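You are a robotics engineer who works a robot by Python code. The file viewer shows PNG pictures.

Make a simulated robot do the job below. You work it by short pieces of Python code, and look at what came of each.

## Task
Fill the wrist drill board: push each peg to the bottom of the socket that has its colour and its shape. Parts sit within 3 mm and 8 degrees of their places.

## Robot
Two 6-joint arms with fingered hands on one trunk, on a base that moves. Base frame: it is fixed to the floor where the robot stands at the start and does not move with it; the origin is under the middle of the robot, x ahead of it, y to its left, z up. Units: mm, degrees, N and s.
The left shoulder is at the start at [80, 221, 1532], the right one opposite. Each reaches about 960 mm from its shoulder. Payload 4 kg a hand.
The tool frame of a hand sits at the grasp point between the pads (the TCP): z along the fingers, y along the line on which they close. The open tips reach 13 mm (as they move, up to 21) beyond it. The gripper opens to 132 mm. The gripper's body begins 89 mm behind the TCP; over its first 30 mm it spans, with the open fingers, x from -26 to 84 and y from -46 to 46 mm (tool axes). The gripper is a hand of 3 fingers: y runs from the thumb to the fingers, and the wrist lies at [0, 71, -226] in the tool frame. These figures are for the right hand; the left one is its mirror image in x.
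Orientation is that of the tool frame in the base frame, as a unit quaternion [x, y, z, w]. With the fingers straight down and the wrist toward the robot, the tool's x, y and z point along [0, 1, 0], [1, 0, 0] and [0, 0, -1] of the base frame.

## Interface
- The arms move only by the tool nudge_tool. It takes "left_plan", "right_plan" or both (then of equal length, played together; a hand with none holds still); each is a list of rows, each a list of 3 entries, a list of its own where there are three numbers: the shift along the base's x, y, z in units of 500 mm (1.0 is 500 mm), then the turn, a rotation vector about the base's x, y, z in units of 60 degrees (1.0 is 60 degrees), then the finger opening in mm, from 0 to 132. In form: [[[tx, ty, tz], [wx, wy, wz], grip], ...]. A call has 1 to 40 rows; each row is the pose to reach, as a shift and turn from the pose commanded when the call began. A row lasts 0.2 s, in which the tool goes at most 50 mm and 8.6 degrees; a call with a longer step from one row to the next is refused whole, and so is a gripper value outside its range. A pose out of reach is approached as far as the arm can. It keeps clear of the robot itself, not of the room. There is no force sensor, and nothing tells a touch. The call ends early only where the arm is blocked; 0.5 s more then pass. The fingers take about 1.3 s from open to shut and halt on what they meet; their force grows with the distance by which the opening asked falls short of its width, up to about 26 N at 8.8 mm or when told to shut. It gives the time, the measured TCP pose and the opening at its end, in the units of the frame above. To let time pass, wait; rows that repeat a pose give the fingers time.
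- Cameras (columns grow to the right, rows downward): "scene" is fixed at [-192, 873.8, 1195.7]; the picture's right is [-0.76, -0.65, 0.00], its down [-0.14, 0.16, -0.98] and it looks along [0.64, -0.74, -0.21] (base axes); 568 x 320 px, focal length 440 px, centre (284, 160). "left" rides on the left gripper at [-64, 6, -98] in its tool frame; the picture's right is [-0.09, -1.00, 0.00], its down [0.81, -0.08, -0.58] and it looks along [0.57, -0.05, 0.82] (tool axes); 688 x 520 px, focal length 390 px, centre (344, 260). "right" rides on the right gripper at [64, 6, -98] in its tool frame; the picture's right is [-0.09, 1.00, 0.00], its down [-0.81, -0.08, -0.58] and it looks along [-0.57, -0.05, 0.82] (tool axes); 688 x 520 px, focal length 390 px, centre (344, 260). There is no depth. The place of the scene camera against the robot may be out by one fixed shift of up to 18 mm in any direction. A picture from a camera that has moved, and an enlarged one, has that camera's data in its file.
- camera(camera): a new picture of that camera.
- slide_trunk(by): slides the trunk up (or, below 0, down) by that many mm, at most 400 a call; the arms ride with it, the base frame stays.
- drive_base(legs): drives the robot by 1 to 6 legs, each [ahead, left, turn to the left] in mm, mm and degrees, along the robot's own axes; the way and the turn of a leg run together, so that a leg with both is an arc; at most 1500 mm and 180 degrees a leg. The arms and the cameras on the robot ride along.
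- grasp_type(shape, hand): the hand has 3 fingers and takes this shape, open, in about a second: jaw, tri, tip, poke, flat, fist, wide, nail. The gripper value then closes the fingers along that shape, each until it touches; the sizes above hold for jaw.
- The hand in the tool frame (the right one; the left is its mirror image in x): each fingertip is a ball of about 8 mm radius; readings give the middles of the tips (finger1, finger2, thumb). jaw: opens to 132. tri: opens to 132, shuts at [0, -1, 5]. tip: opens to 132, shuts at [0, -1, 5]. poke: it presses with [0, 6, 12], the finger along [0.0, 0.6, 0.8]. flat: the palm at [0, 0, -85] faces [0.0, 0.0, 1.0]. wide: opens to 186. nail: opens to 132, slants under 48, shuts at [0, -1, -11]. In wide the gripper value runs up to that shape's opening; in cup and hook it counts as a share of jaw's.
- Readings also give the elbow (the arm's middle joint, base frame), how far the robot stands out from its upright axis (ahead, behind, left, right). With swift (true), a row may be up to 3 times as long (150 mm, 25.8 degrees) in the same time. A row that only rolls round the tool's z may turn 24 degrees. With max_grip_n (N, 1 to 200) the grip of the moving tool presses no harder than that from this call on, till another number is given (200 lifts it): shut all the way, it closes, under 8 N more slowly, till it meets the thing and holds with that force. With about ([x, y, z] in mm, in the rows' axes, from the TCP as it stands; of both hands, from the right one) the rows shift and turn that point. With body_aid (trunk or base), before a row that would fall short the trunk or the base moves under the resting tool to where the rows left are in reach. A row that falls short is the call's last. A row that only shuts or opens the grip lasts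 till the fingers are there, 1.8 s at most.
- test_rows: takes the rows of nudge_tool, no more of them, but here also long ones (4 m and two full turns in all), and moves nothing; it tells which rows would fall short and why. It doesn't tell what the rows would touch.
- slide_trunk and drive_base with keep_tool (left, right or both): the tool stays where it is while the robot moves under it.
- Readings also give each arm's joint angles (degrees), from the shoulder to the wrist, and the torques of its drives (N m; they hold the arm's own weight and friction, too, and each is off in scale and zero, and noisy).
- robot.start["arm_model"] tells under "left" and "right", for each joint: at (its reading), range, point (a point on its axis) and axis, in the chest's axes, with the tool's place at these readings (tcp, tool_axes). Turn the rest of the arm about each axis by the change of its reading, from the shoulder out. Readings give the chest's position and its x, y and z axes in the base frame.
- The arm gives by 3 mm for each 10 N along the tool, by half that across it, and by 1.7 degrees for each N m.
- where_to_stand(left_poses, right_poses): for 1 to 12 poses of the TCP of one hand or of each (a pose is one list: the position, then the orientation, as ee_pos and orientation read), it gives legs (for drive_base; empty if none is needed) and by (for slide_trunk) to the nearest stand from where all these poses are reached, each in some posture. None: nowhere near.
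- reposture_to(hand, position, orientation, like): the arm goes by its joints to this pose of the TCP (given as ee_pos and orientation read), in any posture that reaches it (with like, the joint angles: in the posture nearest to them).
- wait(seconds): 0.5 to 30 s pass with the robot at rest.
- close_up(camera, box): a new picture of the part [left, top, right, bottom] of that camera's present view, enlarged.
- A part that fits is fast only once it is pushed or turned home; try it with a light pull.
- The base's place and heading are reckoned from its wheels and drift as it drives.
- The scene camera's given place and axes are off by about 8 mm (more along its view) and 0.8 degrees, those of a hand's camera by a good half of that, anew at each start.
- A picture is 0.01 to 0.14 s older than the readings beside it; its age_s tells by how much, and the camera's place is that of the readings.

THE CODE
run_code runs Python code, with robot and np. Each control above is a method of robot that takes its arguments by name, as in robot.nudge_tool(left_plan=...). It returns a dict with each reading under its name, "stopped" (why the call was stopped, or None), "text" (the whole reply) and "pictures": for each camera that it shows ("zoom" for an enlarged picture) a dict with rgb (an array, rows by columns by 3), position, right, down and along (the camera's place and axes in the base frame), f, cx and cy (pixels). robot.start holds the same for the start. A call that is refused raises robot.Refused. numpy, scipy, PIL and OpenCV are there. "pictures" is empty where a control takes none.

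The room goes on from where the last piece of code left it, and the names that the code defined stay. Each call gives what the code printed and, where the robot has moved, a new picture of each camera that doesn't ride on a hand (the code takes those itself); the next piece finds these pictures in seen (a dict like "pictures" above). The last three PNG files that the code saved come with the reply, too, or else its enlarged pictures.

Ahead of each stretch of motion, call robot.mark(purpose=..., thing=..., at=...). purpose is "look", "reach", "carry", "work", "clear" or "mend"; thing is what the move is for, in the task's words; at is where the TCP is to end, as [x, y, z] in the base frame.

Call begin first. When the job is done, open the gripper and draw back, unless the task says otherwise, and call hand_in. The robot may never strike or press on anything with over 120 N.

Request:
begin()

```text
The code runs in /workdir/runs/start0.
clock: 0.0
left_ee_pos: [443.1, 593.1, 943.5]
left_orientation: [0.707, 0.707, -0.001, -0.001]
left_opening: 131.6
left_shape: jaw
left_fingertips: [[-12.6, 74.0, 4.5], [11.5, 73.8, 4.9], [0.4, -75.0, 3.9]]
left_joint angles: [40.9, 31.9, 0.0, 53.7, -27.6, -115.2, -46.1]
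left_joint torques: [-0.22, 19.37, -0.64, 7.38, -0.23, -0.27, 0.11]
left_elbow: [255.2, 374.1, 1232.5]
right_ee_pos: [441.0, -592.7, 944.4]
right_orientation: [0.707, 0.708, -0.001, -0.001]
right_opening: 132.0
right_shape: jaw
right_fingertips: [[11.4, 73.7, 5.0], [-12.0, 74.5, 5.5], [0.4, -75.5, 3.7]]
right_joint angles: [40.8, 31.9, 0.0, 53.8, -27.6, -115.3, -46.1]
right_joint torques: [0.97, 18.91, 0.44, 5.78, -0.1, -0.23, -0.13]
right_elbow: [252.4, -371.3, 1230.5]
trunk travel left (down, up): [-784.0, 56.0]
robot x, y, heading: [5.6, -3.3, -0.2]
stands out: [580.0, 290.0, 649.0, 649.0]
chest position: [3.9, -0.7, 1532.8]
chest axes: [[1.0, 0.0, -0.0026], [0.0, 1.0, 0.0], [0.0026, 0.0, 1.0]]
at 0 s; pictures: scene
```

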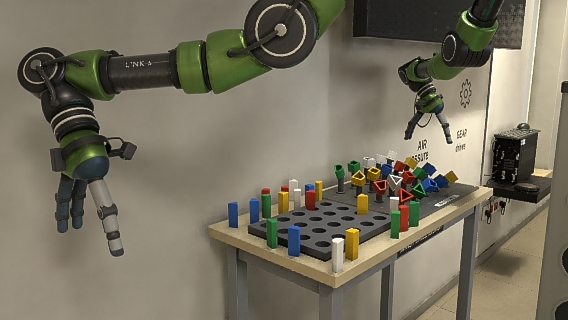

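```python
from PIL import Image
import json
print({k:(v if k not in('pictures','arm_model','text') else '...') for k,v in robot.start.items()})
print(robot.start['arm_model'])
p=robot.start['pictures']['scene']
print({k:v for k,v in p.items() if k!='rgb'})
r=robot.close_up(camera='scene',box=[200,130,500,300]); z=r['pictures']['zoom']; print(z['rgb'].shape,{k:v for k,v in z.items() if k!='rgb'})
Image.fromarray(z['rgb']).save('z0.png')
for c in('left','right'):
    r=robot.camera(camera=c); Image.fromarray(r['pictures'][c]['rgb']).save(c+'0.png'); print({k:v for k,v in r['pictures'][c].items() if k!='rgb'})
```

```text
{'stopped': None, 'text': '...', 'clock': 0.0, 'left_ee_pos': [443.1, 593.1, 943.5], 'left_orientation': [0.707, 0.707, -0.001, -0.001], 'left_opening': 131.6, 'left_shape': 'jaw', 'left_fingertips': [[-12.6, 74.0, 4.5], [11.5, 73.8, 4.9], [0.4, -75.0, 3.9]], 'left_joint angles': [40.9, 31.9, 0.0, 53.7, -27.6, -115.2, -46.1], 'left_joint torques': [-0.22, 19.37, -0.64, 7.38, -0.23, -0.27, 0.11], 'left_elbow': [255.2, 374.1, 1232.5], 'right_ee_pos': [441.0, -592.7, 944.4], 'right_orientation': [0.707, 0.708, -0.001, -0.001], 'right_opening': 132.0, 'right_shape': 'jaw', 'right_fingertips': [[11.4, 73.7, 5.0], [-12.0, 74.5, 5.5], [0.4, -75.5, 3.7]], 'right_joint angles': [40.8, 31.9, 0.0, 53.8, -27.6, -115.3, -46.1], 'right_joint torques': [0.97, 18.91, 0.44, 5.78, -0.1, -0.23, -0.13], 'right_elbow': [252.4, -371.3, 1230.5], 'trunk travel left (down, up)': [-784.0, 56.0], 'robot x, y, heading': [5.6, -3.3, -0.2], 'stands out': [580.0, 290.0, 649.0, 649.0], 'chest position': [3.9, -0.7, 1532.8], 'chest axes': [[1.0, 0.0, -0.0026], [0.0, 1.0, 0.0], [0.0026, 0.0, 1.0]], 'pictures': '...', 'arm_model': '...'}
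{'left': {'at': [40.85, 31.95, 0.0, 53.69, -27.63, -115.2, -46.1], 'range': [[-107.0, 107.0], [-66.0, 124.0], [0.0, 0.0], [2.0, 147.0], [-164.0, 164.0], [-115.0, 115.0], [-172.0, 172.0]], 'point': [[75.7, 220.8, 103.9], [76.0, 220.8, 0.3], [121.3, 259.8, -95.0], [251.2, 371.7, -297.3], [331.7, 441.2, -343.3], [507.2, 592.8, -360.5], [462.4, 592.8, -414.3]], 'axis': [[-0.0026, 0.0, 1.0], [0.6541, -0.7564, 0.0017], [0.0, 0.0, 0.0], [0.6541, -0.7564, 0.0017], [-0.7544, -0.6522, 0.0741], [0.5541, -0.6933, -0.4609], [0.6396, 0.0002, 0.7687]], 'slides': [False, False, False, False, False, False, False], 'tcp': [437.4, 592.8, -586.4], 'tool_axes': [[-0.0002, 1.0, 0.0], [1.0, 0.0002, 0.0041], [0.0041, 0.0, -1.0]]}, 'right': {'at': [40.84, 31.93, 0.0, 53.79, -27.64, -115.25, -46.15], 'range': [[-107.0, 107.0], [-66.0, 124.0], [0.0, 0.0], [2.0, 147.0], [-164.0, 164.0], [-115.0, 115.0], [-172.0, 172.0]], 'point': [[75.7, -220.8, 103.9], [76.0, -220.8, 0.3], [121.3, -259.7, -95.0], [251.2, -371.6, -297.4], [331.7, -441.1, -343.2], [507.2, -592.8, -360.1], [462.4, -592.8, -413.9]], 'axis': [[0.0026, 0.0, -1.0], [-0.654, -0.7565, -0.0017], [0.0, 0.0, 0.0], [-0.654, -0.7565, -0.0017], [0.7546, -0.6522, -0.0728], [-0.5543, -0.6928, 0.4612], [-0.6395, -0.0001, -0.7688]], 'slides': [False, False, False, False, False, False, False], 'tcp': [437.4, -592.8, -586.0], 'tool_axes': [[-0.0001, 1.0, -0.0001], [1.0, 0.0001, 0.0042], [0.0042, -0.0001, -1.0]]}}
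{'position': array([-192. ,  873.8, 1195.7]), 'right': array([-0.7603, -0.6496,  0.    ]), 'down': array([-0.1367,  0.1599, -0.9776]), 'along': array([ 0.6351, -0.7432, -0.2104]), 'f': 439.6, 'cx': 284.0, 'cy': 160.0, 'age_s': 0.101}
(320, 568, 3) {'position': array([-192. ,  873.8, 1195.7]), 'right': array([-0.7603, -0.6496,  0.    ]), 'down': array([-0.1367,  0.1599, -0.9776]), 'along': array([ 0.6351, -0.7432, -0.2104]), 'f': 827.5, 'cx': 159.8, 'cy': 56.5, 'age_s': 0.101}
{'position': array([ 446.5,  529.2, 1040.7]), 'right': array([-0.9957, -0.0933,  0.0022]), 'down': array([-0.075 ,  0.8139,  0.576 ]), 'along': array([-0.0556,  0.5733, -0.8174]), 'f': 390.3, 'cx': 344.0, 'cy': 260.0, 'age_s': 0.043}
{'position': array([ 450.4, -529.4, 1040.6]), 'right': array([ 0.9957, -0.0923, -0.0018]), 'down': array([-0.0745, -0.8147,  0.5751]), 'along': array([-0.0545, -0.5724, -0.8182]), 'f': 390.3, 'cx': 344.0, 'cy': 260.0, 'age_s': 0.024}
at 0 s; pictures: z0.png, left0.png, right0.png
```

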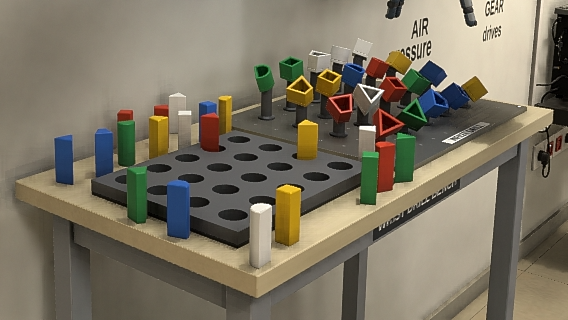

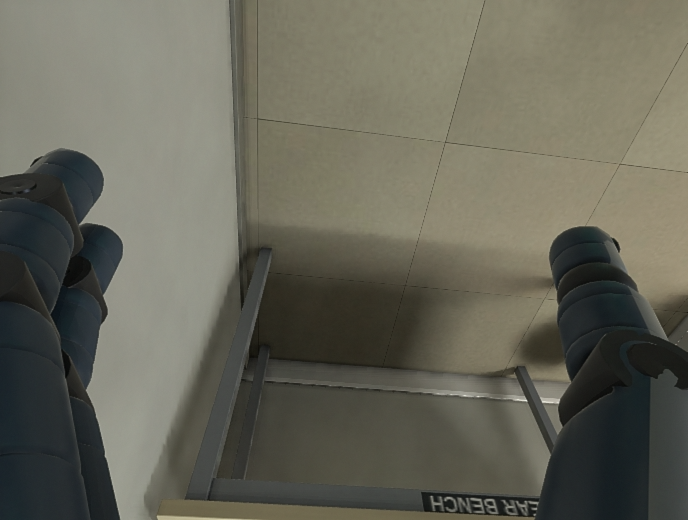

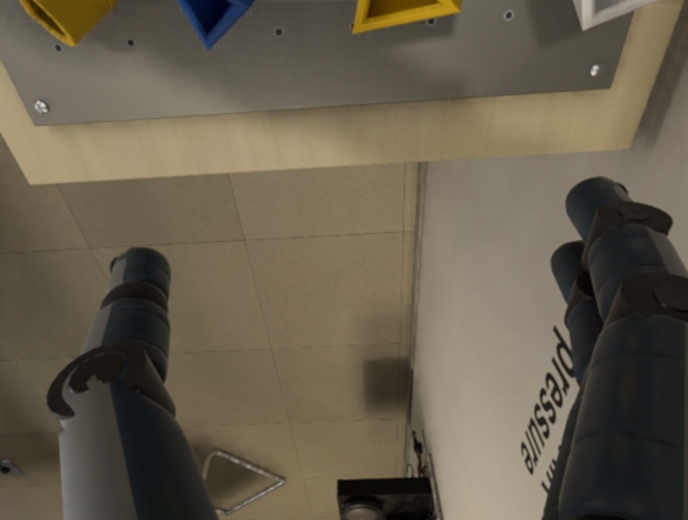

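```python
def zoom(cam,box,name=None):
    r=robot.close_up(camera=cam,box=box); z=r['pictures']['zoom']
    if name: Image.fromarray(z['rgb']).save(name)
    return z
Z1=zoom('scene',[325,140,425,210],'z1.png')
Z2=zoom('scene',[380,140,480,210],'z2.png')
Z3=zoom('scene',[220,170,340,260],'z3.png')
for z in (Z1,Z2,Z3): print(z['rgb'].shape,z['f'],z['cx'],z['cy'])
```

```text
(320, 568, 3) 2009.6 -132.0 91.4
(320, 568, 3) 2009.6 -383.4 91.4
(320, 568, 3) 1563.0 298.2 -35.6
at 0 s; pictures: z1.png, z2.png, z3.png
```

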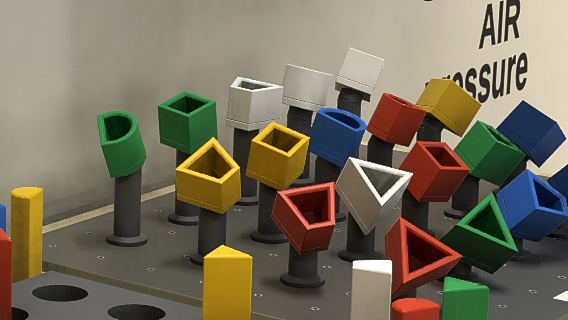

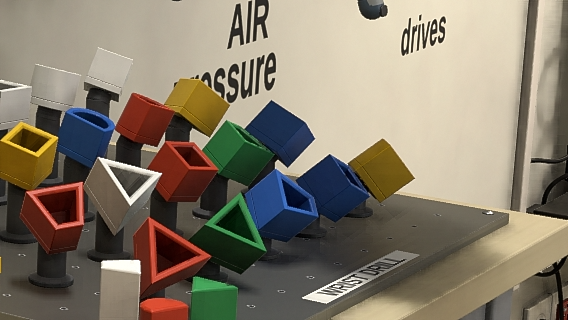

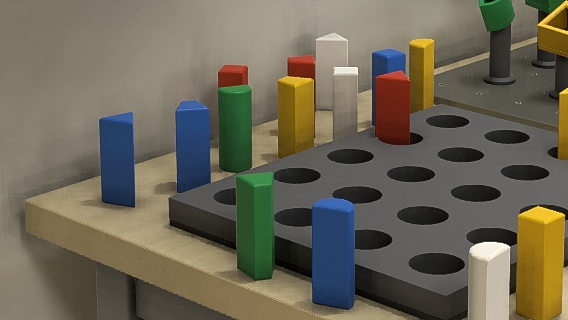

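```python
import time, os, cv2, pickle
print(os.cpu_count())
from scipy.spatial.transform import Rotation as Rot
def ray(p,u,v):
    d=p['along']+p['right']*(u-p['cx'])/p['f']+p['down']*(v-p['cy'])/p['f']; return d/np.linalg.norm(d)
def tri(obs):
    A=np.zeros((3,3));b=np.zeros(3)
    for p,u,v in obs:
        d=ray(p,u,v);M=np.eye(3)-np.outer(d,d);A+=M;b+=M@p['position']
    X=np.linalg.solve(A,b)
    return X,[np.linalg.norm(np.cross(X-p['position'],ray(p,u,v))) for p,u,v in obs]
def onz(p,u,v,z):
    d=ray(p,u,v);return p['position']+d*(z-p['position'][2])/d[2]
S0=robot.start['pictures']['scene']; R0=robot.camera(camera='right')['pictures']['right']; L0=robot.camera(camera='left')['pictures']['left']
print(tri([(S0,493,188),(R0,30,184)]))
print(tri([(Z2,489,212),(R0,41,106)]))
t=time.time(); z=zoom('scene',[200,150,294,203]); print(time.time()-t, z['f'],z['cx'],z['cy'])
t=time.time(); z=zoom('right',[0,0,115,87]); print(time.time()-t, z['f'],z['cx'],z['cy'],z['rgb'].shape)
```

```text
2
(array([ 202.26158649, -630.99171125,  789.14589153]), [np.float64(16.195969728974507), np.float64(16.195969728974436)])
(array([ 246.18530897, -578.75602727,  799.13270891]), [np.float64(16.738259381182772), np.float64(16.738259381182647)])
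0.3600435256958008 2654.2 507.4 60.4
0.8115322589874268 2333.0 2056.1 1554.0 (520, 688, 3)
at 0 s; pictures: 010_zoom.png, 011_zoom.png
```

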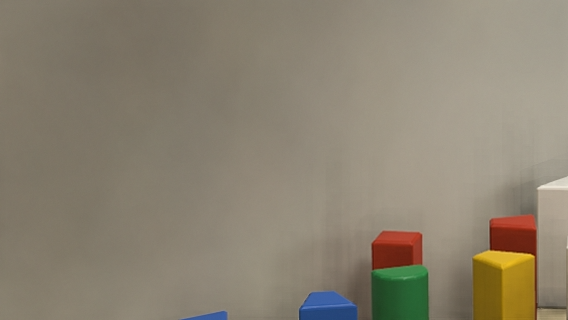

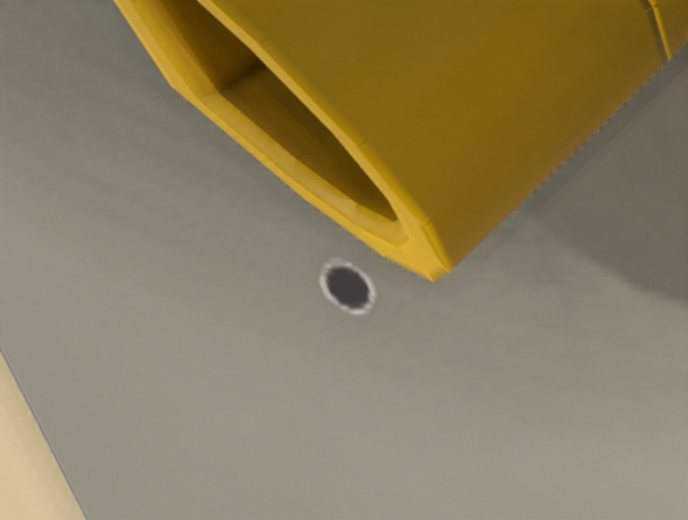

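```python
def mosaic(cam,box,s):
    # stitched enlargement by s of box
    base=robot.camera(camera=cam)['pictures'][cam]
    H,W=base['rgb'].shape[:2]
    l,t,r_,b=box
    out=np.zeros((int((b-t)*s),int((r_-l)*s),3),np.uint8)
    f=base['f']*s; cx=(base['cx']-l)*s; cy=(base['cy']-t)*s
    tw,th=W/s,H/s
    nx=int(np.ceil((r_-l)/tw-1e-6)); ny=int(np.ceil((b-t)/th-1e-6))
    for j in range(ny):
        for i in range(nx):
            x0=min(l+i*tw,W-tw); y0=min(t+j*th,H-th)
            z=robot.close_up(camera=cam,box=[x0,y0,x0+tw,y0+th])['pictures']['zoom']
            k=f/z['f']
            # pixel-edge coordinates
            M=np.array([[k,0,cx-k*z['cx']+0.5*k-0.5],[0,k,cy-k*z['cy']+0.5*k-0.5]])
            w=cv2.warpAffine(z['rgb'],M,(out.shape[1],out.shape[0]),flags=cv2.INTER_LINEAR,borderMode=cv2.BORDER_REPLICATE)
            m=cv2.warpAffine(np.ones((H,W),np.uint8),M,(out.shape[1],out.shape[0]),flags=cv2.INTER_NEAREST)>0
            out[m]=w[m]
    p=dict(base); p.update(rgb=out,f=f,cx=cx,cy=cy); return p
SM=mosaic('scene',[200,140,500,290],6)
Image.fromarray(SM['rgb']).save('sm.png')
for n,(u,v) in dict(a=(493,188),b=(335,276),c=(208,228)).items(): print(n,onz(S0,u,v,790),onz(S0,u,v,770))
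print(onz(R0,30,184,790),onz(R0,631,147,790),onz(R0,30,184,770),onz(R0,631,147,770))
print(onz(L0,158,501,790),onz(L0,540,510,790))
```

```text
a [ 202.17533029 -676.36998795  790.        ] [ 221.60719276 -752.78950917  770.        ]
b [250.47627084 201.30585961 790.        ] [272.28924944 168.15357268 770.        ]
c [644.25691087 193.75370191 790.        ] [685.4822947  160.22911241 770.        ]
[ 223.46220168 -621.00794573  790.        ] [ 628.1125041  -632.17837117  790.        ] [ 205.35064555 -628.31903478  770.        ] [ 642.29546532 -640.38095466  770.        ]
[ 648.34384351 1136.1044063   790.        ] [ 108.2016681 1116.3881374  790.       ]
at 0 s; pictures: sm.png
```

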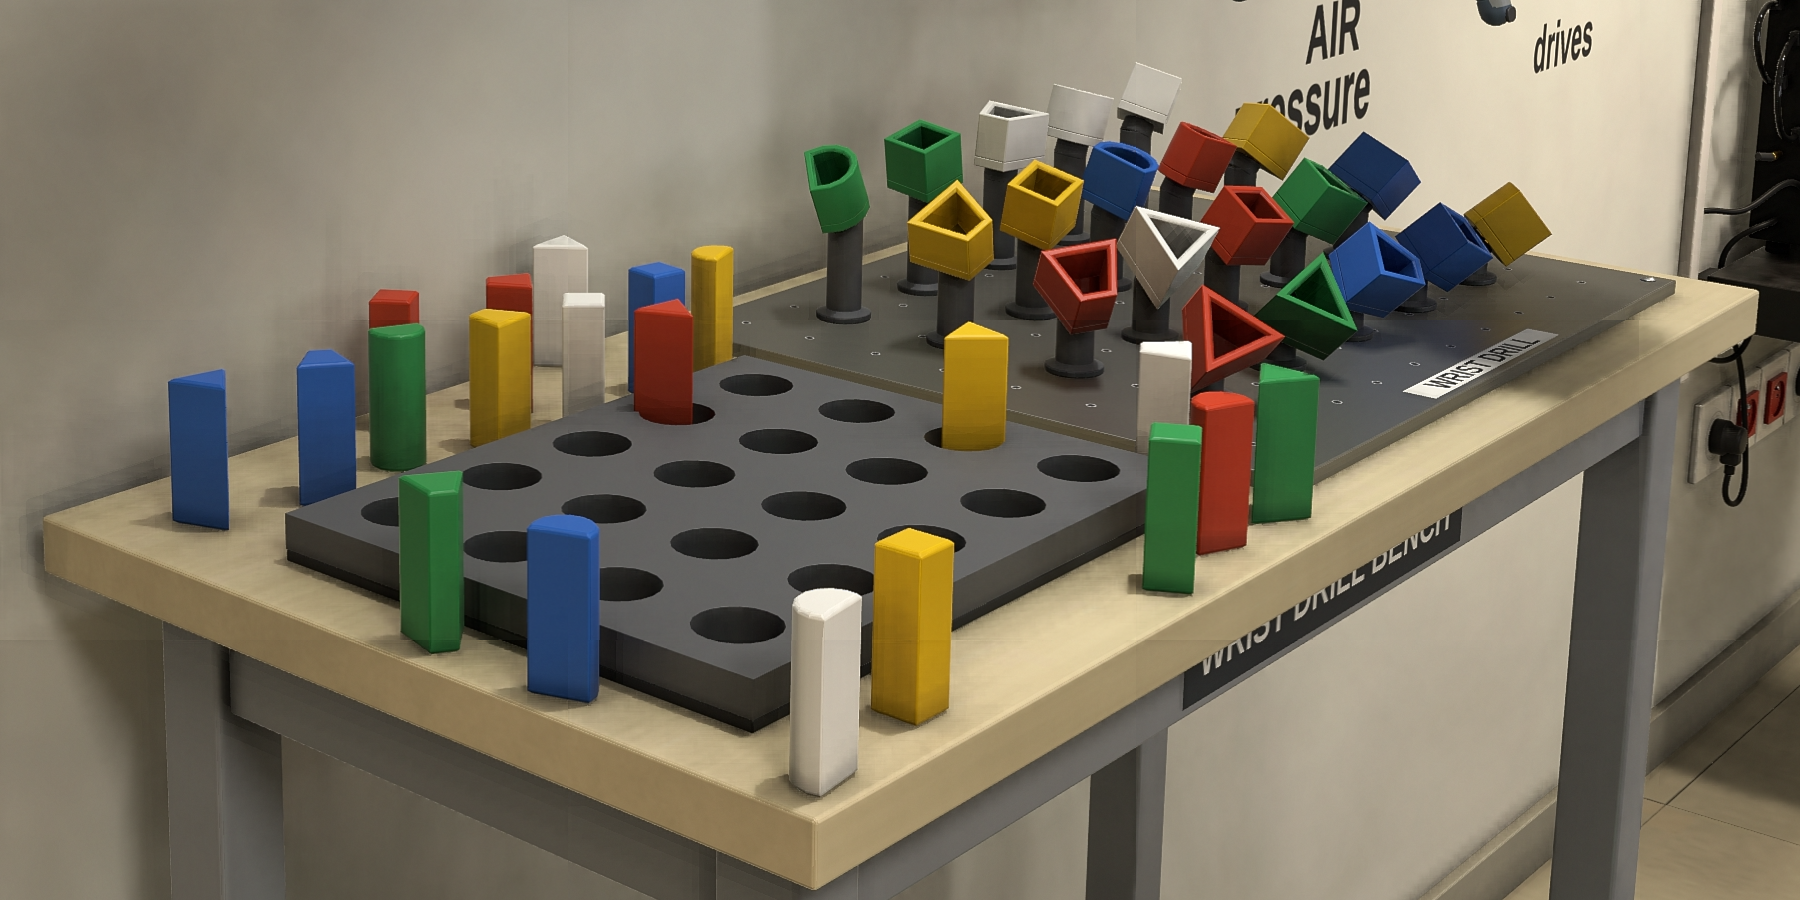

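```python
lib=r'''
import numpy as np
from scipy.spatial.transform import Rotation as Rot
def rv(v): return Rot.from_rotvec(v).as_matrix()
def rotax(a,t):
    a=np.asarray(a,float); c,s=np.cos(t),np.sin(t); K=np.array([[0,-a[2],a[1]],[a[2],0,-a[0]],[-a[1],a[0],0]])
    return np.eye(3)+s*K+(1-c)*K@K
def T(R,p):
    M=np.eye(4);M[:3,:3]=R;M[:3,3]=p;return M
def inv(M):
    return T(M[:3,:3].T,-M[:3,:3].T@M[:3,3])
def unit(v): v=np.asarray(v,float); return v/np.linalg.norm(v)
'''
open('lib0.py','w').write(lib); exec(lib)
AM=robot.start['arm_model']
for h in AM:
    m=AM[h]; P=np.array(m['point']);A=np.array(m['axis'])
    print(h,np.linalg.norm(P[3]-P[1]),np.linalg.norm(P[5]-P[3]))
    for i,j in((0,1),(4,5),(5,6),(3,4),(4,6)):
        n=np.cross(A[i],A[j]); print(i,j,np.dot(P[j]-P[i],n)/np.linalg.norm(n),np.degrees(np.arccos(A[i]@A[j])))
for n,(u,v) in dict(gD=(843,315),g=(922,286),w=(995,262),y=(950,342),y2=(1030,311),r=(1074,368),w2=(1148,334),ylast=(1478,278)).items(): print(n,onz(SM,u,v,800).round())
# monitor
def onx(p,u,v,x):
    d=ray(p,u,v);return p['position']+d*(x-p['position'][0])/d[0]
for x in(560,600,640):print(x,onx(S0,355,35,x).round(),onx(S0,520,48,x).round())
_=zoom('scene',[330,0,568,134],'z4.png')
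_=zoom('scene',[400,100,568,320],'z5.png')
```

```text
left 376.87081340958207 344.11546027460025
0 1 0.023176125897956222 90.00003781521448
4 5 0.07207483489736806 89.99974045011881
5 6 0.008820965927046391 90.001726321837
3 4 37.992907524590684 90.00017131438075
4 6 -0.03943397634190786 115.19396669641152
right 376.90976373662704 344.0882590266631
0 1 -0.023178952548429988 90.0000229183118
4 5 -0.02294804486049781 90.00034262876149
5 6 -0.0307798335921955 90.00151432745271
3 4 -37.93651852508847 89.99973300166748
4 6 -0.04715163086135094 115.24772582023894
gD [ 546. -267.  800.]
g [ 544. -343.  800.]
w [ 539. -413.  800.]
y [ 477. -261.  800.]
y2 [ 474. -338.  800.]
r [ 407. -263.  800.]
w2 [ 407. -340.  800.]
ylast [ 317. -558.  800.]
560 [ 560. -345. 1288.] [  560. -2380.  1307.]
600 [ 600. -410. 1293.] [  600. -2553.  1313.]
640 [ 640. -475. 1298.] [  640. -2726.  1319.]
at 0 s; pictures: z4.png, z5.png
```

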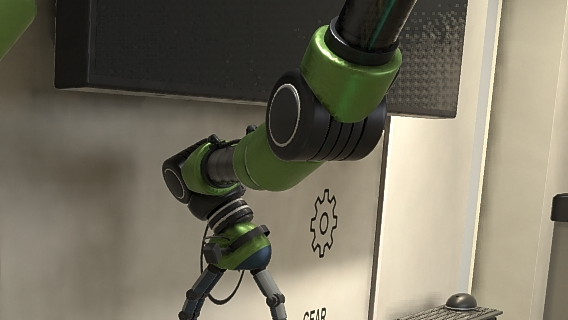

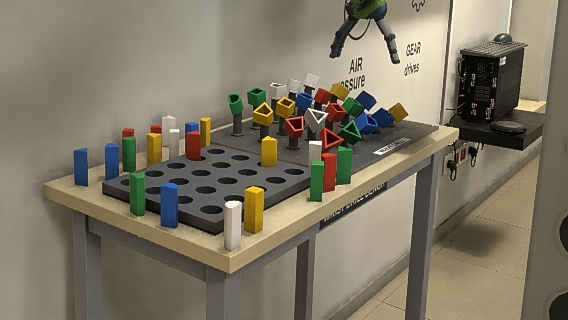

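```python
kin=r'''
class Arm:
    def __init__(s,m):
        idx=[0,1,3,4,5,6]
        s.q0=np.radians(np.array(m['at']))[idx]; s.lim=np.radians(np.array(m['range']))[idx]
        s.P=np.array(m['point'],float)[idx]; s.A=np.array([unit(a) for a in np.array(m['axis'])[idx]])
        U,_,Vt=np.linalg.svd(np.array(m['tool_axes']).T); s.M=T(U@Vt,m['tcp'])
        s.W=s.P[4].copy(); s.Wt=(inv(s.M)@np.r_[s.W,1])[:3]
    def E(s,i,q):
        R=rotax(s.A[i],q-s.q0[i]); return T(R,s.P[i]-R@s.P[i])
    def fk(s,q,pts=False):
        G=np.eye(4); out=[]
        for i in range(6):
            out.append(G[:3,:3]@s.P[i]+G[:3,3]); G=G@s.E(i,q[i])
        return (G@s.M,np.array(out)) if pts else G@s.M
    def ik(s,X,margin=0):
        # X tool pose in chest frame; list of solutions (rad)
        w=X[:3,:3]@s.Wt+X[:3,3]; S=s.P[1]; sols=[]
        d=w-S; D=np.linalg.norm(d)
        a=s.A[2]; u=s.P[2]-S; v=s.W-s.P[2]; u=u-a*(u@a); v=v-a*(v@a); lu,lv=np.linalg.norm(u),np.linalg.norm(v)
        c=(D*D-lu*lu-lv*lv)/(2*lu*lv)
        if abs(c)>1: return []
        b0=np.arctan2(np.cross(u,v)@a,u@v); q2=s.q0[2]+np.sign(b0)*np.arccos(c)-b0
        w1=(s.E(2,q2)@np.r_[s.W,1])[:3]-S
        for t0,t1 in sp2(s.A[0],s.A[1],w1,d):
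            q=np.array([wrap(s.q0[0]+t0),wrap(s.q0[1]+t1),q2,0,0,0])
            R3=rotax(s.A[0],t0)@rotax(s.A[1],t1)@rotax(s.A[2],q2-s.q0[2])
            Rw=R3.T@X[:3,:3]@s.M[:3,:3].T
            for t3,t4 in sp2(s.A[3],s.A[4],s.A[5],Rw@s.A[5]):
                R6=(rotax(s.A[3],t3)@rotax(s.A[4],t4)).T@Rw
                t5=sp1(s.A[5],s.A[4],R6@s.A[4])
                qq=q.copy(); qq[3:]=wrap(s.q0[3:]+[t3,t4,t5])
                if s.marg(qq)>=margin: sols.append(qq)
        return sols
    def marg(s,q): return np.degrees(min((q-s.lim[:,0]).min(),(s.lim[:,1]-q).min()))
def wrap(a): return (a+np.pi)%(2*np.pi)-np.pi
def cr(a,b): return np.array([a[1]*b[2]-a[2]*b[1],a[2]*b[0]-a[0]*b[2],a[0]*b[1]-a[1]*b[0]])
def sp1(w,u,v):
    u=u-w*(w@u); v=v-w*(w@v); return np.arctan2(w@cr(u,v),u@v)
def sp2(w1,w2,u,v):
    v=v*np.sqrt((u@u)/(v@v)); c=w1@w2; n=cr(w1,w2)
    al=(c*(w2@u)-w1@v)/(c*c-1); be=(c*(w1@v)-w2@u)/(c*c-1)
    g=(u@u-al*al-be*be-2*al*be*c)/(n@n)
    if g<0: return []
    out=[]
    for sg in(1,-1):
        z=al*w1+be*w2+sg*np.sqrt(g)*n
        out.append((sp1(w1,z,v),sp1(w2,u,z)))
    return out
'''
open('lib1.py','w').write(kin); exec(kin)
ARM={h:Arm(AM[h]) for h in('left','right')}
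def chest(r): 
    U,_,Vt=np.linalg.svd(np.array(r['chest axes']).T); return T(U@Vt,r['chest position'])
def pose(r,h): return T(Rot.from_quat(r[h+'_orientation']).as_matrix(),r[h+'_ee_pos'])
def joints(r,h): return np.radians(np.array(r[h+'_joint angles'])[[0,1,3,4,5,6]])
st=robot.start
for h in ARM:
    print(h,(chest(st)@ARM[h].fk(joints(st,h))).round(3)); print(ARM[h].Wt)
    print([np.degrees(q).round(1) for q in ARM[h].ik(inv(chest(st))@pose(st,h),-3)])
print(onz(R0,410,400,0),onz(R0,414,200,0),onz(L0,243,200,0))
r=robot.camera(camera='right'); print([k for k in r])
```

```text
left [[-1.00000e-03  1.00000e+00  1.00000e-03  4.39177e+02]
 [ 1.00000e+00  1.00000e-03 -1.00000e-03  5.92019e+02]
 [-1.00000e-03  1.00000e-03 -1.00000e+00  9.44841e+02]
 [ 0.00000e+00  0.00000e+00  0.00000e+00  1.00000e+00]]
[-1.40525002e-02  7.07255941e+01 -2.25611924e+02]
[array([  40.6,   32.9,   51.7,  -27.5, -114.5,  -45.5]), array([ 40.6,  32.9,  51.7, 152.5, 114.5, 134.5])]
right [[ 0.00000e+00  1.00000e+00  1.00000e-03  4.39806e+02]
 [ 1.00000e+00 -0.00000e+00  1.00000e-03 -5.92900e+02]
 [ 1.00000e-03  1.00000e-03 -1.00000e+00  9.45455e+02]
 [ 0.00000e+00  0.00000e+00  0.00000e+00  1.00000e+00]]
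[-2.96025195e-02  7.07481545e+01 -2.25604849e+02]
[array([  40.6,   32.3,   53. ,  -27.7, -115.1,  -45.9]), array([ 40.6,  32.3,  53. , 152.3, 115.1, 134.1])]
[  598.53187135 -2025.56471496     0.        ] [  605.90596245 -1061.4560381      0.        ] [ 691.70826913 1071.43852053    0.        ]
['stopped', 'text', 'taken', 'pictures']
at 0 s; pictures: none, as the robot has not moved
```

```python
mot=r'''
from scipy.spatial.transform import Slerp
def interp(A,B,t):
    w=Rot.from_matrix(B[:3,:3]@A[:3,:3].T).as_rotvec()
    return T(rv(w*t)@A[:3,:3],A[:3,3]*(1-t)+B[:3,3]*t)
def dpose(A,B):
    return np.linalg.norm(A[:3,3]-B[:3,3]),np.degrees(Rot.from_matrix(B[:3,:3]@A[:3,:3].T).magnitude())
def resample(path,v=40,w=7.5,ease=True,v0=0.35,v1=0.25,acc=0.3,vlim=None):
    # dense path -> rows; speeds per row, eased at the ends
    ds=np.array([max(a/(v if vlim is None else min(v,vlim[i])),b/w) for i,(a,b) in enumerate(dpose(path[i],path[i+1]) for i in range(len(path)-1))])+1e-9
    s=np.r_[0,np.cumsum(ds)]; L=s[-1]
    if ease:
        g=np.linspace(0,L,400); sp=np.minimum(1,np.minimum(np.sqrt(v0**2+2*acc*g),np.sqrt(v1**2+2*acc*(L-g))))
    else: g=np.linspace(0,L,400); sp=np.ones(400)
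    tt=np.r_[0,np.cumsum(np.diff(g)/((sp[1:]+sp[:-1])/2))]; n=max(1,int(np.ceil(tt[-1])))
    ss=np.interp(np.linspace(0,tt[-1],n+1)[1:],tt,g); out=[]; us=[]
    for x in ss:
        i=min(np.searchsorted(s,x,side='right')-1,len(path)-2); f=min(1,(x-s[i])/ds[i]); out.append(interp(path[i],path[i+1],f)); us.append(i+f)
    return out,np.array(us)
def torows(cmd,poses,grips):
    rows=[]
    for X,g in zip(poses,grips):
        rows.append([[float(a) for a in (X[:3,3]-cmd[:3,3])/500],[float(a) for a in np.degrees(Rot.from_matrix(X[:3,:3]@cmd[:3,:3].T).as_rotvec())/60],float(g)])
    return rows
def track(h,C,q,poses):
    qs=[]
    for X in poses:
        sol=ARM[h].ik(inv(C)@X,-30)
        if not sol: return None
        q=min(sol,key=lambda a:np.abs(a-q).max()); qs.append(q)
    return np.array(qs)
'''
open('lib2.py','w').write(mot); exec(mot)
def camT(p): 
    U,_,Vt=np.linalg.svd(np.array([p['right'],p['down'],p['along']]).T); return T(U@Vt,p['position'])
HE0={'right':inv(pose(st,'right'))@camT(R0),'left':inv(pose(st,'left'))@camT(L0)}
print(HE0)
def lookpose(h,c,tgt,rightdir):
    z=unit(np.array(tgt,float)-c); x=np.array(rightdir,float); x=unit(x-z*(x@z)); return T(np.array([x,np.cross(z,x),z]).T,c)@inv(HE0[h])
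CMD={h:pose(st,h) for h in ARM}; GRIP={'left':132,'right':132}; LAST=st
V=[lookpose('right',[300,-500,1170],[440,-440,870],[1,0,0]),
   lookpose('right',[250,-300,1130],[430,-400,870],[1,0.3,0]),
   lookpose('right',[430,-170,1140],[450,-380,870],[1,0.6,0]),
   lookpose('right',[400,20,1110],[440,-70,830],[1,0.9,0]),
   lookpose('right',[380,190,1110],[440,70,830],[1,0.9,0])]
q=joints(st,'right'); C=chest(st); X=CMD['right']
for Y in V:
    ps,_=resample([X,Y]); qs=track('right',C,q,ps); q=qs[-1]; X=Y
    print(len(ps),Y[:3,3].round(),Y[:3,2].round(2),np.degrees(q).round(),min(ARM['right'].marg(a) for a in qs).round(1),(C@np.c_[ARM['right'].fk(q,True)[1],np.ones(6)].T).T[[2,4],:3].round())
```

```text
{'right': array([[-9.37060192e-02, -8.14626433e-01, -5.72366104e-01,
         6.32868428e+01],
       [ 9.95599372e-01, -7.72709144e-02, -5.30197792e-02,
         9.21748001e+00],
       [-1.03593863e-03, -5.74815606e-01,  8.18282315e-01,
        -9.62263145e+01],
       [ 0.00000000e+00,  0.00000000e+00,  0.00000000e+00,
         1.00000000e+00]]), 'left': array([[-9.33183467e-02,  8.13980323e-01,  5.73347818e-01,
        -6.39000000e+01],
       [-9.95636148e-01, -7.66327303e-02, -5.32549071e-02,
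         3.12502231e+00],
       [ 5.88762221e-04, -5.75815472e-01,  8.17579473e-01,
        -9.72092292e+01],
       [ 0.00000000e+00,  0.00000000e+00,  0.00000000e+00,
         1.00000000e+00]])}
9 [ 345. -476. 1066.] [ 0.34  0.71 -0.62] [  59.   17.   88.    2. -144.  -83.] -29.5 [[ 155. -346. 1185.]
 [ 331. -637. 1239.]]
8 [ 309. -334. 1037.] [ 0.3   0.23 -0.93] [  30.  -18.  132.  -19. -121.  -76.] -28.6 [[  13. -182. 1164.]
 [ 295. -348. 1272.]]
Traceback (most recent call last):
  File "code7", line 49, in <module>
    ps,_=resample([X,Y]); qs=track('right',C,q,ps); q=qs[-1]; X=Y
                                                      ~~^^^^
TypeError: 'NoneType' object is not subscriptable
at 0 s; pictures: none, as the robot has not moved
```

```python
def toolR(yaw,tilt=0,tdir=0):
    # fingers down, tool y at heading yaw; then the fingers lean by tilt toward heading tdir
    R=rv([0,0,np.radians(yaw)])@np.array([[0,1,0],[1,0,0],[0,0,-1.]])
    a=np.radians(tdir); ax=np.cross([0,0,-1.],[np.cos(a),np.sin(a),0])
    return rv(ax*np.radians(tilt))@R
def proj(Tc,f,cx,cy,X):
    Y=(np.atleast_2d(X)-Tc[:3,3])@Tc[:3,:3]; return np.c_[f*Y[:,0]/Y[:,2]+cx,f*Y[:,1]/Y[:,2]+cy]
V=[T(toolR(65,8,0),[350,-520,1050]),T(toolR(70,10,0),[300,-320,1020]),T(toolR(35,0,0),[420,-240,1030]),T(toolR(60,0,0),[380,-40,1010]),T(toolR(80,0,0),[360,120,1010])]
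q=joints(st,'right'); C=chest(st); X=CMD['right']
corn=np.array([[550,-260,900],[550,-560,900],[300,-260,850],[300,-560,850],[610,190,860],[610,-130,860],[260,190,860],[260,-130,860]])
for Y in V:
    ps,_=resample([X,Y]); qs=track('right',C,q,ps); q=qs[-1]; X=Y
    print(len(ps),Y[:3,3].round(),Y[:3,2].round(2),np.degrees(q).round(),min(ARM['right'].marg(a) for a in qs).round(1),(C@np.c_[ARM['right'].fk(q,True)[1],np.ones(6)].T).T[[2,4],:3].round().tolist())
    print('   ',proj(Y@HE0['right'],390,344,260,corn).round().tolist())
```

```text
11 [ 350. -520. 1050.] [ 0.14  0.   -0.99] [  41.   -1.  117.  -33.  -97. -114.] -0.6 [[105.0, -244.0, 1158.0], [348.0, -456.0, 1278.0]]
    [[788.0, 135.0], [400.0, 300.0], [792.0, -419.0], [221.0, 20.0], [1706.0, -234.0], [927.0, 91.0], [-52582.0, 46374.0], [1551.0, -1266.0]]
7 [ 300. -320. 1020.] [ 0.17  0.   -0.98] [   9.  -26.  134.  -39. -103.  -86.] 11.7 [[-49.0, -201.0, 1179.0], [285.0, -254.0, 1246.0]]
    [[508.0, 315.0], [230.0, 403.0], [411.0, 11.0], [37.0, 212.0], [1075.0, 135.0], [634.0, 274.0], [2472.0, -1321.0], [690.0, -251.0]]
7 [ 420. -240. 1030.] [ 0.  0. -1.] [  -3.    5.  108.  -34. -143.  -54.] -27.6 [[147.0, -218.0, 1162.0], [478.0, -199.0, 1256.0]]
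    [[489.0, 244.0], [299.0, 449.0], [152.0, 30.0], [77.0, 333.0], [1896.0, -1109.0], [676.0, 103.0], [-4439.0, 32500.0], [121.0, -357.0]]
7 [ 380.  -40. 1010.] [ 0.  0. -1.] [ -36.    6.  102.  -26. -143.  -40.] -28.5 [[143.0, -176.0, 1164.0], [415.0, 21.0, 1236.0]]
    [[252.0, 425.0], [64.0, 510.0], [27.0, 199.0], [-140.0, 360.0], [803.0, 195.0], [402.0, 371.0], [767.0, -769.0], [74.0, 27.0]]
6 [ 360.  120. 1010.] [ 0.  0. -1.] [ -55.   20.   84.  -24. -138.  -39.] -27.8 [[174.0, -89.0, 1193.0], [372.0, 190.0, 1236.0]]
    [[6.0, 436.0], [-230.0, 478.0], [-212.0, 174.0], [-489.0, 267.0], [483.0, 359.0], [176.0, 413.0], [429.0, -155.0], [-135.0, 59.0]]
at 0 s; pictures: none, as the robot has not moved
```

```python
def wpts(h,C,q): return (C@np.c_[ARM[h].fk(q,True)[1],np.ones(6)].T).T[:,:3]
views=[([310,-540,1140],[440,-440,870]),([230,-340,1080],[420,-400,870]),([420,-220,1130],[440,-390,870]),([390,-30,1100],[450,-70,830]),([380,130,1100],[440,80,830])]
C=chest(st); q=joints(st,'right')
for c,t in views:
    print(c)
    for a in range(-60,181,20):
        Y=lookpose('right',c,t,[np.cos(np.radians(a)),np.sin(np.radians(a)),0])
        s=[x for x in ARM['right'].ik(inv(C)@Y,3) if x[4]<0]
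        if s: print('  ',a,Y[:3,3].round(),Y[:3,2].round(2),np.degrees(s[0]).round(),wpts('right',C,s[0])[4].round(),round(dpose(Y,CMD['right'])[1]))
```

```text
[310, -540, 1140]
   80 [ 355. -506. 1039.] [-0.19  0.35 -0.92] [  44.   10.  104.  -18. -103. -149.] [ 392. -520. 1272.] 98
   100 [ 356. -507. 1039.] [-0.16  0.17 -0.97] [  42.    4.  112.  -15.  -92. -160.] [ 366. -482. 1274.] 113
   160 [ 359. -507. 1041.] [ 0.16 -0.22 -0.96] [ 50. -15. 125.  19. -59. 148.] [ 259. -432. 1241.] 157
   180 [ 361. -507. 1042.] [ 0.34 -0.28 -0.9 ] [ 58. -18. 124.  44. -58. 116.] [ 219. -440. 1218.] 174
[230, -340, 1080]
   0 [ 303. -362.  993.] [ 0.54  0.38 -0.75] [  54.  -19.  122.    2. -111.  -80.] [ 233. -429. 1209.] 47
   20 [ 303. -363.  993.] [ 0.37  0.3  -0.88] [  42.  -20.  126.  -12. -105.  -88.] [ 265. -387. 1225.] 52
   40 [ 302. -365.  993.] [ 0.25  0.17 -0.95] [ 32. -22. 128. -24. -99. -93.] [ 281. -345. 1228.] 61
   60 [ 302. -366.  994.] [ 0.17  0.04 -0.98] [ 23. -24. 128. -34. -93. -96.] [ 287. -308. 1223.] 71
   80 [ 303. -367.  994.] [ 0.12 -0.1  -0.99] [ 15. -26. 128. -43. -88. -98.] [ 285. -275. 1211.] 82
   100 [ 303. -368.  995.] [ 0.1  -0.25 -0.96] [  6. -29. 126. -53. -83. -99.] [ 276. -244. 1195.] 95
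   120 [ 304. -368.  996.] [ 0.12 -0.41 -0.9 ] [ -2. -32. 124. -64. -77. -99.] [ 257. -214. 1169.] 110
   140 [ 305. -368.  997.] [ 0.19 -0.58 -0.79] [ -11.  -36.  120.  -78.  -70. -100.] [ 225. -193. 1134.] 129
   160 [ 307. -368.  998.] [ 0.34 -0.71 -0.62] [ -16.  -41.  114.  -96.  -60. -100.] [ 178. -193. 1092.] 153
   180 [ 308. -366.  999.] [ 0.54 -0.72 -0.44] [  -1.  -45.  109. -136.  -37.  -83.] [ 131. -220. 1057.] 178
[420, -220, 1130]
   120 [ 427. -287. 1036.] [-0.43 -0.73 -0.54] [ -20.    7.   83.  -82. -106. -135.] [ 480.  -75. 1127.] 127
   140 [ 428. -287. 1036.] [-0.28 -0.85 -0.45] [ -24.    1.   88.  -81.  -94. -148.] [ 432.  -64. 1116.] 148
   160 [ 430. -286. 1036.] [-0.12 -0.91 -0.39] [ -27.   -6.   95.  -77.  -83. -160.] [ 387.  -68. 1115.] 167
[390, -30, 1100]
   -60 [416. -42. 988.] [ 0.67  0.17 -0.72] [-21. -22. 119.  35. -72.  54.] [ 301. -137. 1172.] 66
   -40 [414. -42. 988.] [ 0.54  0.32 -0.77] [-14. -16. 116.  37. -94.  37.] [ 346. -155. 1184.] 49
   140 [415. -51. 989.] [-0.19 -0.56 -0.81] [ -46.   13.   80.  -60. -110. -121.] [ 403.  115. 1157.] 142
   160 [417. -50. 989.] [-0.02 -0.66 -0.75] [ -51.    8.   85.  -63.  -99. -133.] [ 354.  115. 1146.] 162
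   180 [418. -49. 990.] [ 0.18 -0.69 -0.71] [ -54.    2.   91.  -63.  -87. -145.] [ 309.   98. 1138.] 178
[380, 130, 1100]
   -60 [406. 114. 989.] [ 0.67  0.14 -0.73] [-49.  -9. 108.  17. -63.  84.] [ 291.   26. 1175.] 66
   -40 [404. 114. 988.] [ 0.54  0.3  -0.79] [-42.  -6. 107.  29. -81.  61.] [ 336.    9. 1189.] 48
   -20 [403. 113. 988.] [ 0.37  0.39 -0.84] [ -37.    0.  103.   33. -100.   44.] [ 385.    9. 1199.] 34
   160 [407. 106. 990.] [-0.02 -0.68 -0.73] [ -62.   33.   47.  -60. -104. -118.] [ 344.  277. 1141.] 162
   180 [408. 107. 990.] [ 0.18 -0.71 -0.68] [ -66.   25.   59.  -64.  -94. -134.] [ 299.  260. 1134.] 178
at 0 s; pictures: none, as the robot has not moved
```

```python
def sol1(h,C,Y,qref):
    s=ARM[h].ik(inv(C)@Y,-1); return min(s,key=lambda a:np.abs(a-qref).max()) if s else None
def jpath(h,C,A,B,qref,n=40):
    qa=sol1(h,C,A,qref); qb=sol1(h,C,B,qa)
    return [C@ARM[h].fk(qa+(qb-qa)*t) for t in np.linspace(0,1,n)],qb
for c,t in [([340,-190,1090],[440,-350,870]),([310,-170,1080],[440,-330,870])]:
    print(c)
    for a in range(-60,61,15):
        Y=lookpose('right',c,t,[np.cos(np.radians(a)),np.sin(np.radians(a)),0])
        s=[x for x in ARM['right'].ik(inv(C)@Y,-10) if x[4]<0]
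        if s: print('  ',a,Y[:3,3].round(),Y[:3,2].round(2),np.degrees(s[0]).round(),wpts('right',C,s[0])[4].round(),round(dpose(Y,CMD['right'])[1]))
def lp(c,t,a): return lookpose('right',c,t,[np.cos(np.radians(a)),np.sin(np.radians(a)),0])
V=[lp([310,-540,1140],[440,-440,870],72),lp([230,-340,1080],[420,-400,870],20),lp([310,-170,1080],[440,-330,870],-15),lp([390,-30,1100],[450,-70,830],-35),lp([380,130,1100],[440,80,830],-30)]
X=CMD['right']; q=joints(st,'right')
for Y in V:
    pa,q=jpath('right',C,X,Y,q); ps,_=resample(pa); print(len(ps),np.degrees(q).round(),[p[:3,3].round().tolist() for p in ps[::2]]); X=Y
pa,_=jpath('right',C,CMD['right'],V[0],joints(st,'right')); ps,_=resample(pa)
print(robot.test_rows(right_plan=torows(CMD['right'],ps,[132]*len(ps)))['text'])
```

```text
[340, -190, 1090]
   -60 [ 381. -250. 1000.] [ 0.78 -0.16 -0.6 ] [ 12. -35. 128.  19. -77.  19.] [ 234. -255. 1185.] 67
   -45 [ 380. -250. 1000.] [ 0.68 -0.05 -0.73] [ 13. -28. 129.  13. -98.   8.] [ 273. -265. 1210.] 49
   -30 [ 379. -251.  999.] [ 0.55  0.01 -0.84] [  10.  -22.  127.    4. -113.   -3.] [ 314. -262. 1226.] 34
   -15 [ 377. -251.  999.] [ 0.41  0.03 -0.91] [   6.  -16.  124.   -5. -124.  -14.] [ 349. -250. 1234.] 25
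[310, -170, 1080]
   -60 [ 363. -229.  996.] [ 0.85 -0.16 -0.5 ] [  7. -42. 127.  22. -60.  18.] [ 192. -236. 1159.] 73
   -45 [ 361. -229.  995.] [ 0.77 -0.04 -0.64] [  9. -36. 130.  14. -83.   7.] [ 230. -246. 1191.] 55
   -30 [ 360. -230.  995.] [ 0.63  0.03 -0.77] [   6.  -29.  130.    5. -102.   -2.] [ 272. -242. 1214.] 40
   -15 [ 359. -230.  994.] [ 0.49  0.04 -0.87] [   2.  -23.  128.   -5. -115.  -12.] [ 309. -228. 1226.] 31
   0 [ 358. -231.  995.] [ 0.36  0.01 -0.93] [  -3.  -18.  125.  -14. -124.  -22.] [ 338. -209. 1229.] 30
15 [  45.   12.  100.  -19. -108. -144.] [[442.0, -588.0, 946.0], [444.0, -573.0, 954.0], [440.0, -555.0, 967.0], [430.0, -539.0, 982.0], [413.0, -525.0, 998.0], [392.0, -514.0, 1014.0], [368.0, -507.0, 1030.0], [354.0, -506.0, 1039.0]]
9 [  42.  -20.  126.  -12. -105.  -88.] [[352.0, -494.0, 1031.0], [343.0, -454.0, 1010.0], [329.0, -414.0, 995.0], [313.0, -380.0, 991.0], [303.0, -363.0, 993.0]]
7 [   2.  -23.  128.   -5. -115.  -12.] [[315.0, -351.0, 994.0], [350.0, -305.0, 995.0], [363.0, -255.0, 995.0], [359.0, -230.0, 994.0]]
8 [-13. -15. 115.  37. -99.  33.] [[369.0, -215.0, 992.0], [397.0, -159.0, 987.0], [412.0, -99.0, 985.0], [414.0, -53.0, 987.0]]
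6 [-39.  -3. 105.  32. -91.  52.] [[417.0, -24.0, 986.0], [418.0, 41.0, 985.0], [408.0, 100.0, 987.0]]
every row is in reach
right fingertips at the last pose, as now bent (base frame): [[346.0, -437.0, 1068.0], [370.0, -436.0, 1063.0], [349.0, -571.0, 1003.0]]
at 0 s; pictures: scene
```

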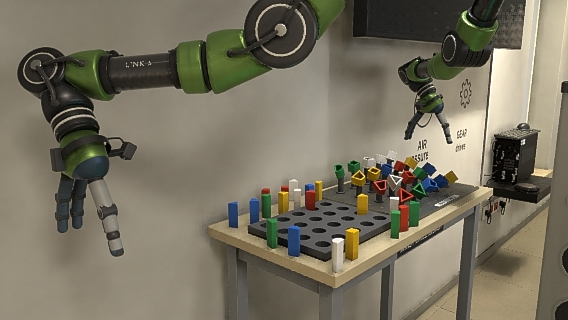

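```python
def height(p,u,v,xy):
    d=ray(p,u,v); s=((np.array(xy)-p['position'][:2])@d[:2])/(d[:2]@d[:2]); return (p['position']+s*d).round()
print(height(SM,830,146,[546,-267]),height(SM,990,100,[539,-413]),height(SM,1140,62,[535,-560]),height(SM,1255,102,[465,-560]))
def spline_j(h,C,qs,n=80):
    # Bezier in joint space
    from scipy.special import comb
    qs=np.array(qs); k=len(qs)-1
    return [C@ARM[h].fk(sum(comb(k,i)*t**i*(1-t)**(k-i)*qs[i] for i in range(k+1))) for t in np.linspace(0,1,n)]
q0=sol1('right',C,CMD['right'],joints(st,'right')); qb=sol1('right',C,V[0],q0)
via=T(toolR(25,18,-40),[410,-600,1030]); print(np.degrees(sol1('right',C,via,q0)) if sol1('right',C,via,q0) is not None else None)
for yaw,tl,td in[(30,20,-40),(35,20,-40),(40,20,-40),(40,15,-40)]:
    via=T(toolR(yaw,tl,td),[420,-610,1020]); s=sol1('right',C,via,q0); print(None if s is None else np.degrees(s).round())
```

```text
[ 554. -262.  892.] [ 545. -410.  894.] [ 531. -562.  895.] [ 457. -564.  881.]
[  41.71252429   12.78365885   96.6834882   -37.31284108 -105.94356632
  -72.60910901]
[  42.   12.   95.  -38. -100.  -74.]
[ 41.  12.  96. -38. -97. -78.]
[ 41.  11.  97. -39. -94. -81.]
[ 41.  14.  93. -39. -97. -84.]
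at 0 s; pictures: none, as the robot has not moved
```

```python
LOG=[]
def run(h,poses,grips=None,**kw):
    global LAST
    if grips is None: grips=[GRIP[h]]*len(poses)
    if np.isscalar(grips): grips=[grips]*len(poses)
    for i in range(0,len(poses),40):
        rows=torows(CMD[h],poses[i:i+40],grips[i:i+40])
        r=robot.nudge_tool(**{h+'_plan':rows},**kw); LAST=r
        CMD[h]=poses[i:i+40][-1].copy(); GRIP[h]=grips[i:i+40][-1]
        LOG.append((h,CMD[h].copy(),{k:v for k,v in r.items() if k!='pictures'}))
        if r['stopped']: print('STOPPED',r['stopped'],r['text']); break
    M=pose(r,h); print('t',r['clock'],'err',(M[:3,3]-CMD[h][:3,3]).round(1),np.degrees(Rot.from_matrix(M[:3,:3]@CMD[h][:3,:3].T).as_rotvec()).round(2),'open',r[h+'_opening'],'q',r[h+'_joint angles'],'chest',r['chest position'])
    return r
SHOTS=[]
def shot(h,s=3,box=(0,0,688,520),name=None):
    p=mosaic(h,list(box),s); p['hand']=h; p['read']={k:v for k,v in LAST.items() if k!='pictures'}; p['cmd']=CMD[h].copy(); p['id']=len(SHOTS)
    SHOTS.append(p); pickle.dump(p,open('shot%03d.pkl'%p['id'],'wb'))
    if name: Image.fromarray(p['rgb']).save(name)
    return p
via=T(toolR(25,18,-40),[415,-605,1030])
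pa=spline_j('right',C,[q0,sol1('right',C,via,q0),qb]); pa[0]=CMD['right']; pa[-1]=V[0]; ps,_=resample(pa)
robot.mark(purpose='look',thing='sockets of the wrist drill board',at=V[0][:3,3].tolist())
r=run('right',ps); print(r['text'])
p=shot('right',3,name='a.png'); print(inv(pose(r,'right'))@camT(p))
```

```text
t 4.2 err [ 0.3 -0.7 -0.3] [ 0.26 -0.06 -0.03] open 132.0 q [45.2, 12.6, 0.0, 99.7, -18.2, -108.0, -144.5] chest [2.8, 1.6, 1529.9]
clock: 4.2
left_ee_pos: [442.8, 593.5, 943.6]
left_orientation: [0.707, 0.707, -0.001, -0.001]
left_opening: 131.6
left_shape: jaw
left_fingertips: [[-12.6, 74.0, 4.5], [11.5, 73.8, 4.9], [0.4, -75.0, 3.9]]
left_joint angles: [40.8, 32.0, 0.0, 53.6, -27.7, -115.2, -46.1]
left_joint torques: [-0.1, 19.25, -0.4, 7.2, -0.24, -0.3, 0.11]
left_elbow: [253.0, 371.9, 1232.5]
right_ee_pos: [354.6, -506.3, 1038.7]
right_orientation: [0.007, 0.971, 0.221, -0.094]
right_opening: 132.0
right_shape: jaw
right_fingertips: [[11.4, 73.7, 5.0], [-12.0, 74.5, 5.5], [0.4, -75.5, 3.7]]
right_joint angles: [45.2, 12.6, 0.0, 99.7, -18.2, -108.0, -144.5]
right_joint torques: [1.42, 12.76, 0.58, 6.33, 0.12, 0.19, -0.23]
right_elbow: [163.3, -304.8, 1176.0]
right joints allow a turn about the tool's z of: [20.0, -30.0]
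trunk travel left (down, up): [-784.0, 56.0]
robot x, y, heading: [5.6, -3.3, -0.2]
stands out: [580.0, 290.0, 649.0, 613.0]
chest position: [2.8, 1.6, 1529.9]
chest axes: [[1.0, 0.0, -0.0022], [0.0, 1.0, -0.0002], [0.0022, 0.0002, 1.0]]
[[-9.21083866e-02 -8.15937703e-01 -5.70755386e-01  6.15948274e+01]
 [ 9.95746711e-01 -7.67010121e-02 -5.10435400e-02  5.45609310e+00]
 [-2.12916696e-03 -5.73029336e-01  8.19532090e-01 -9.64594126e+01]
 [ 0.00000000e+00  0.00000000e+00  0.00000000e+00  1.00000000e+00]]
at 4 s; pictures: scene
```

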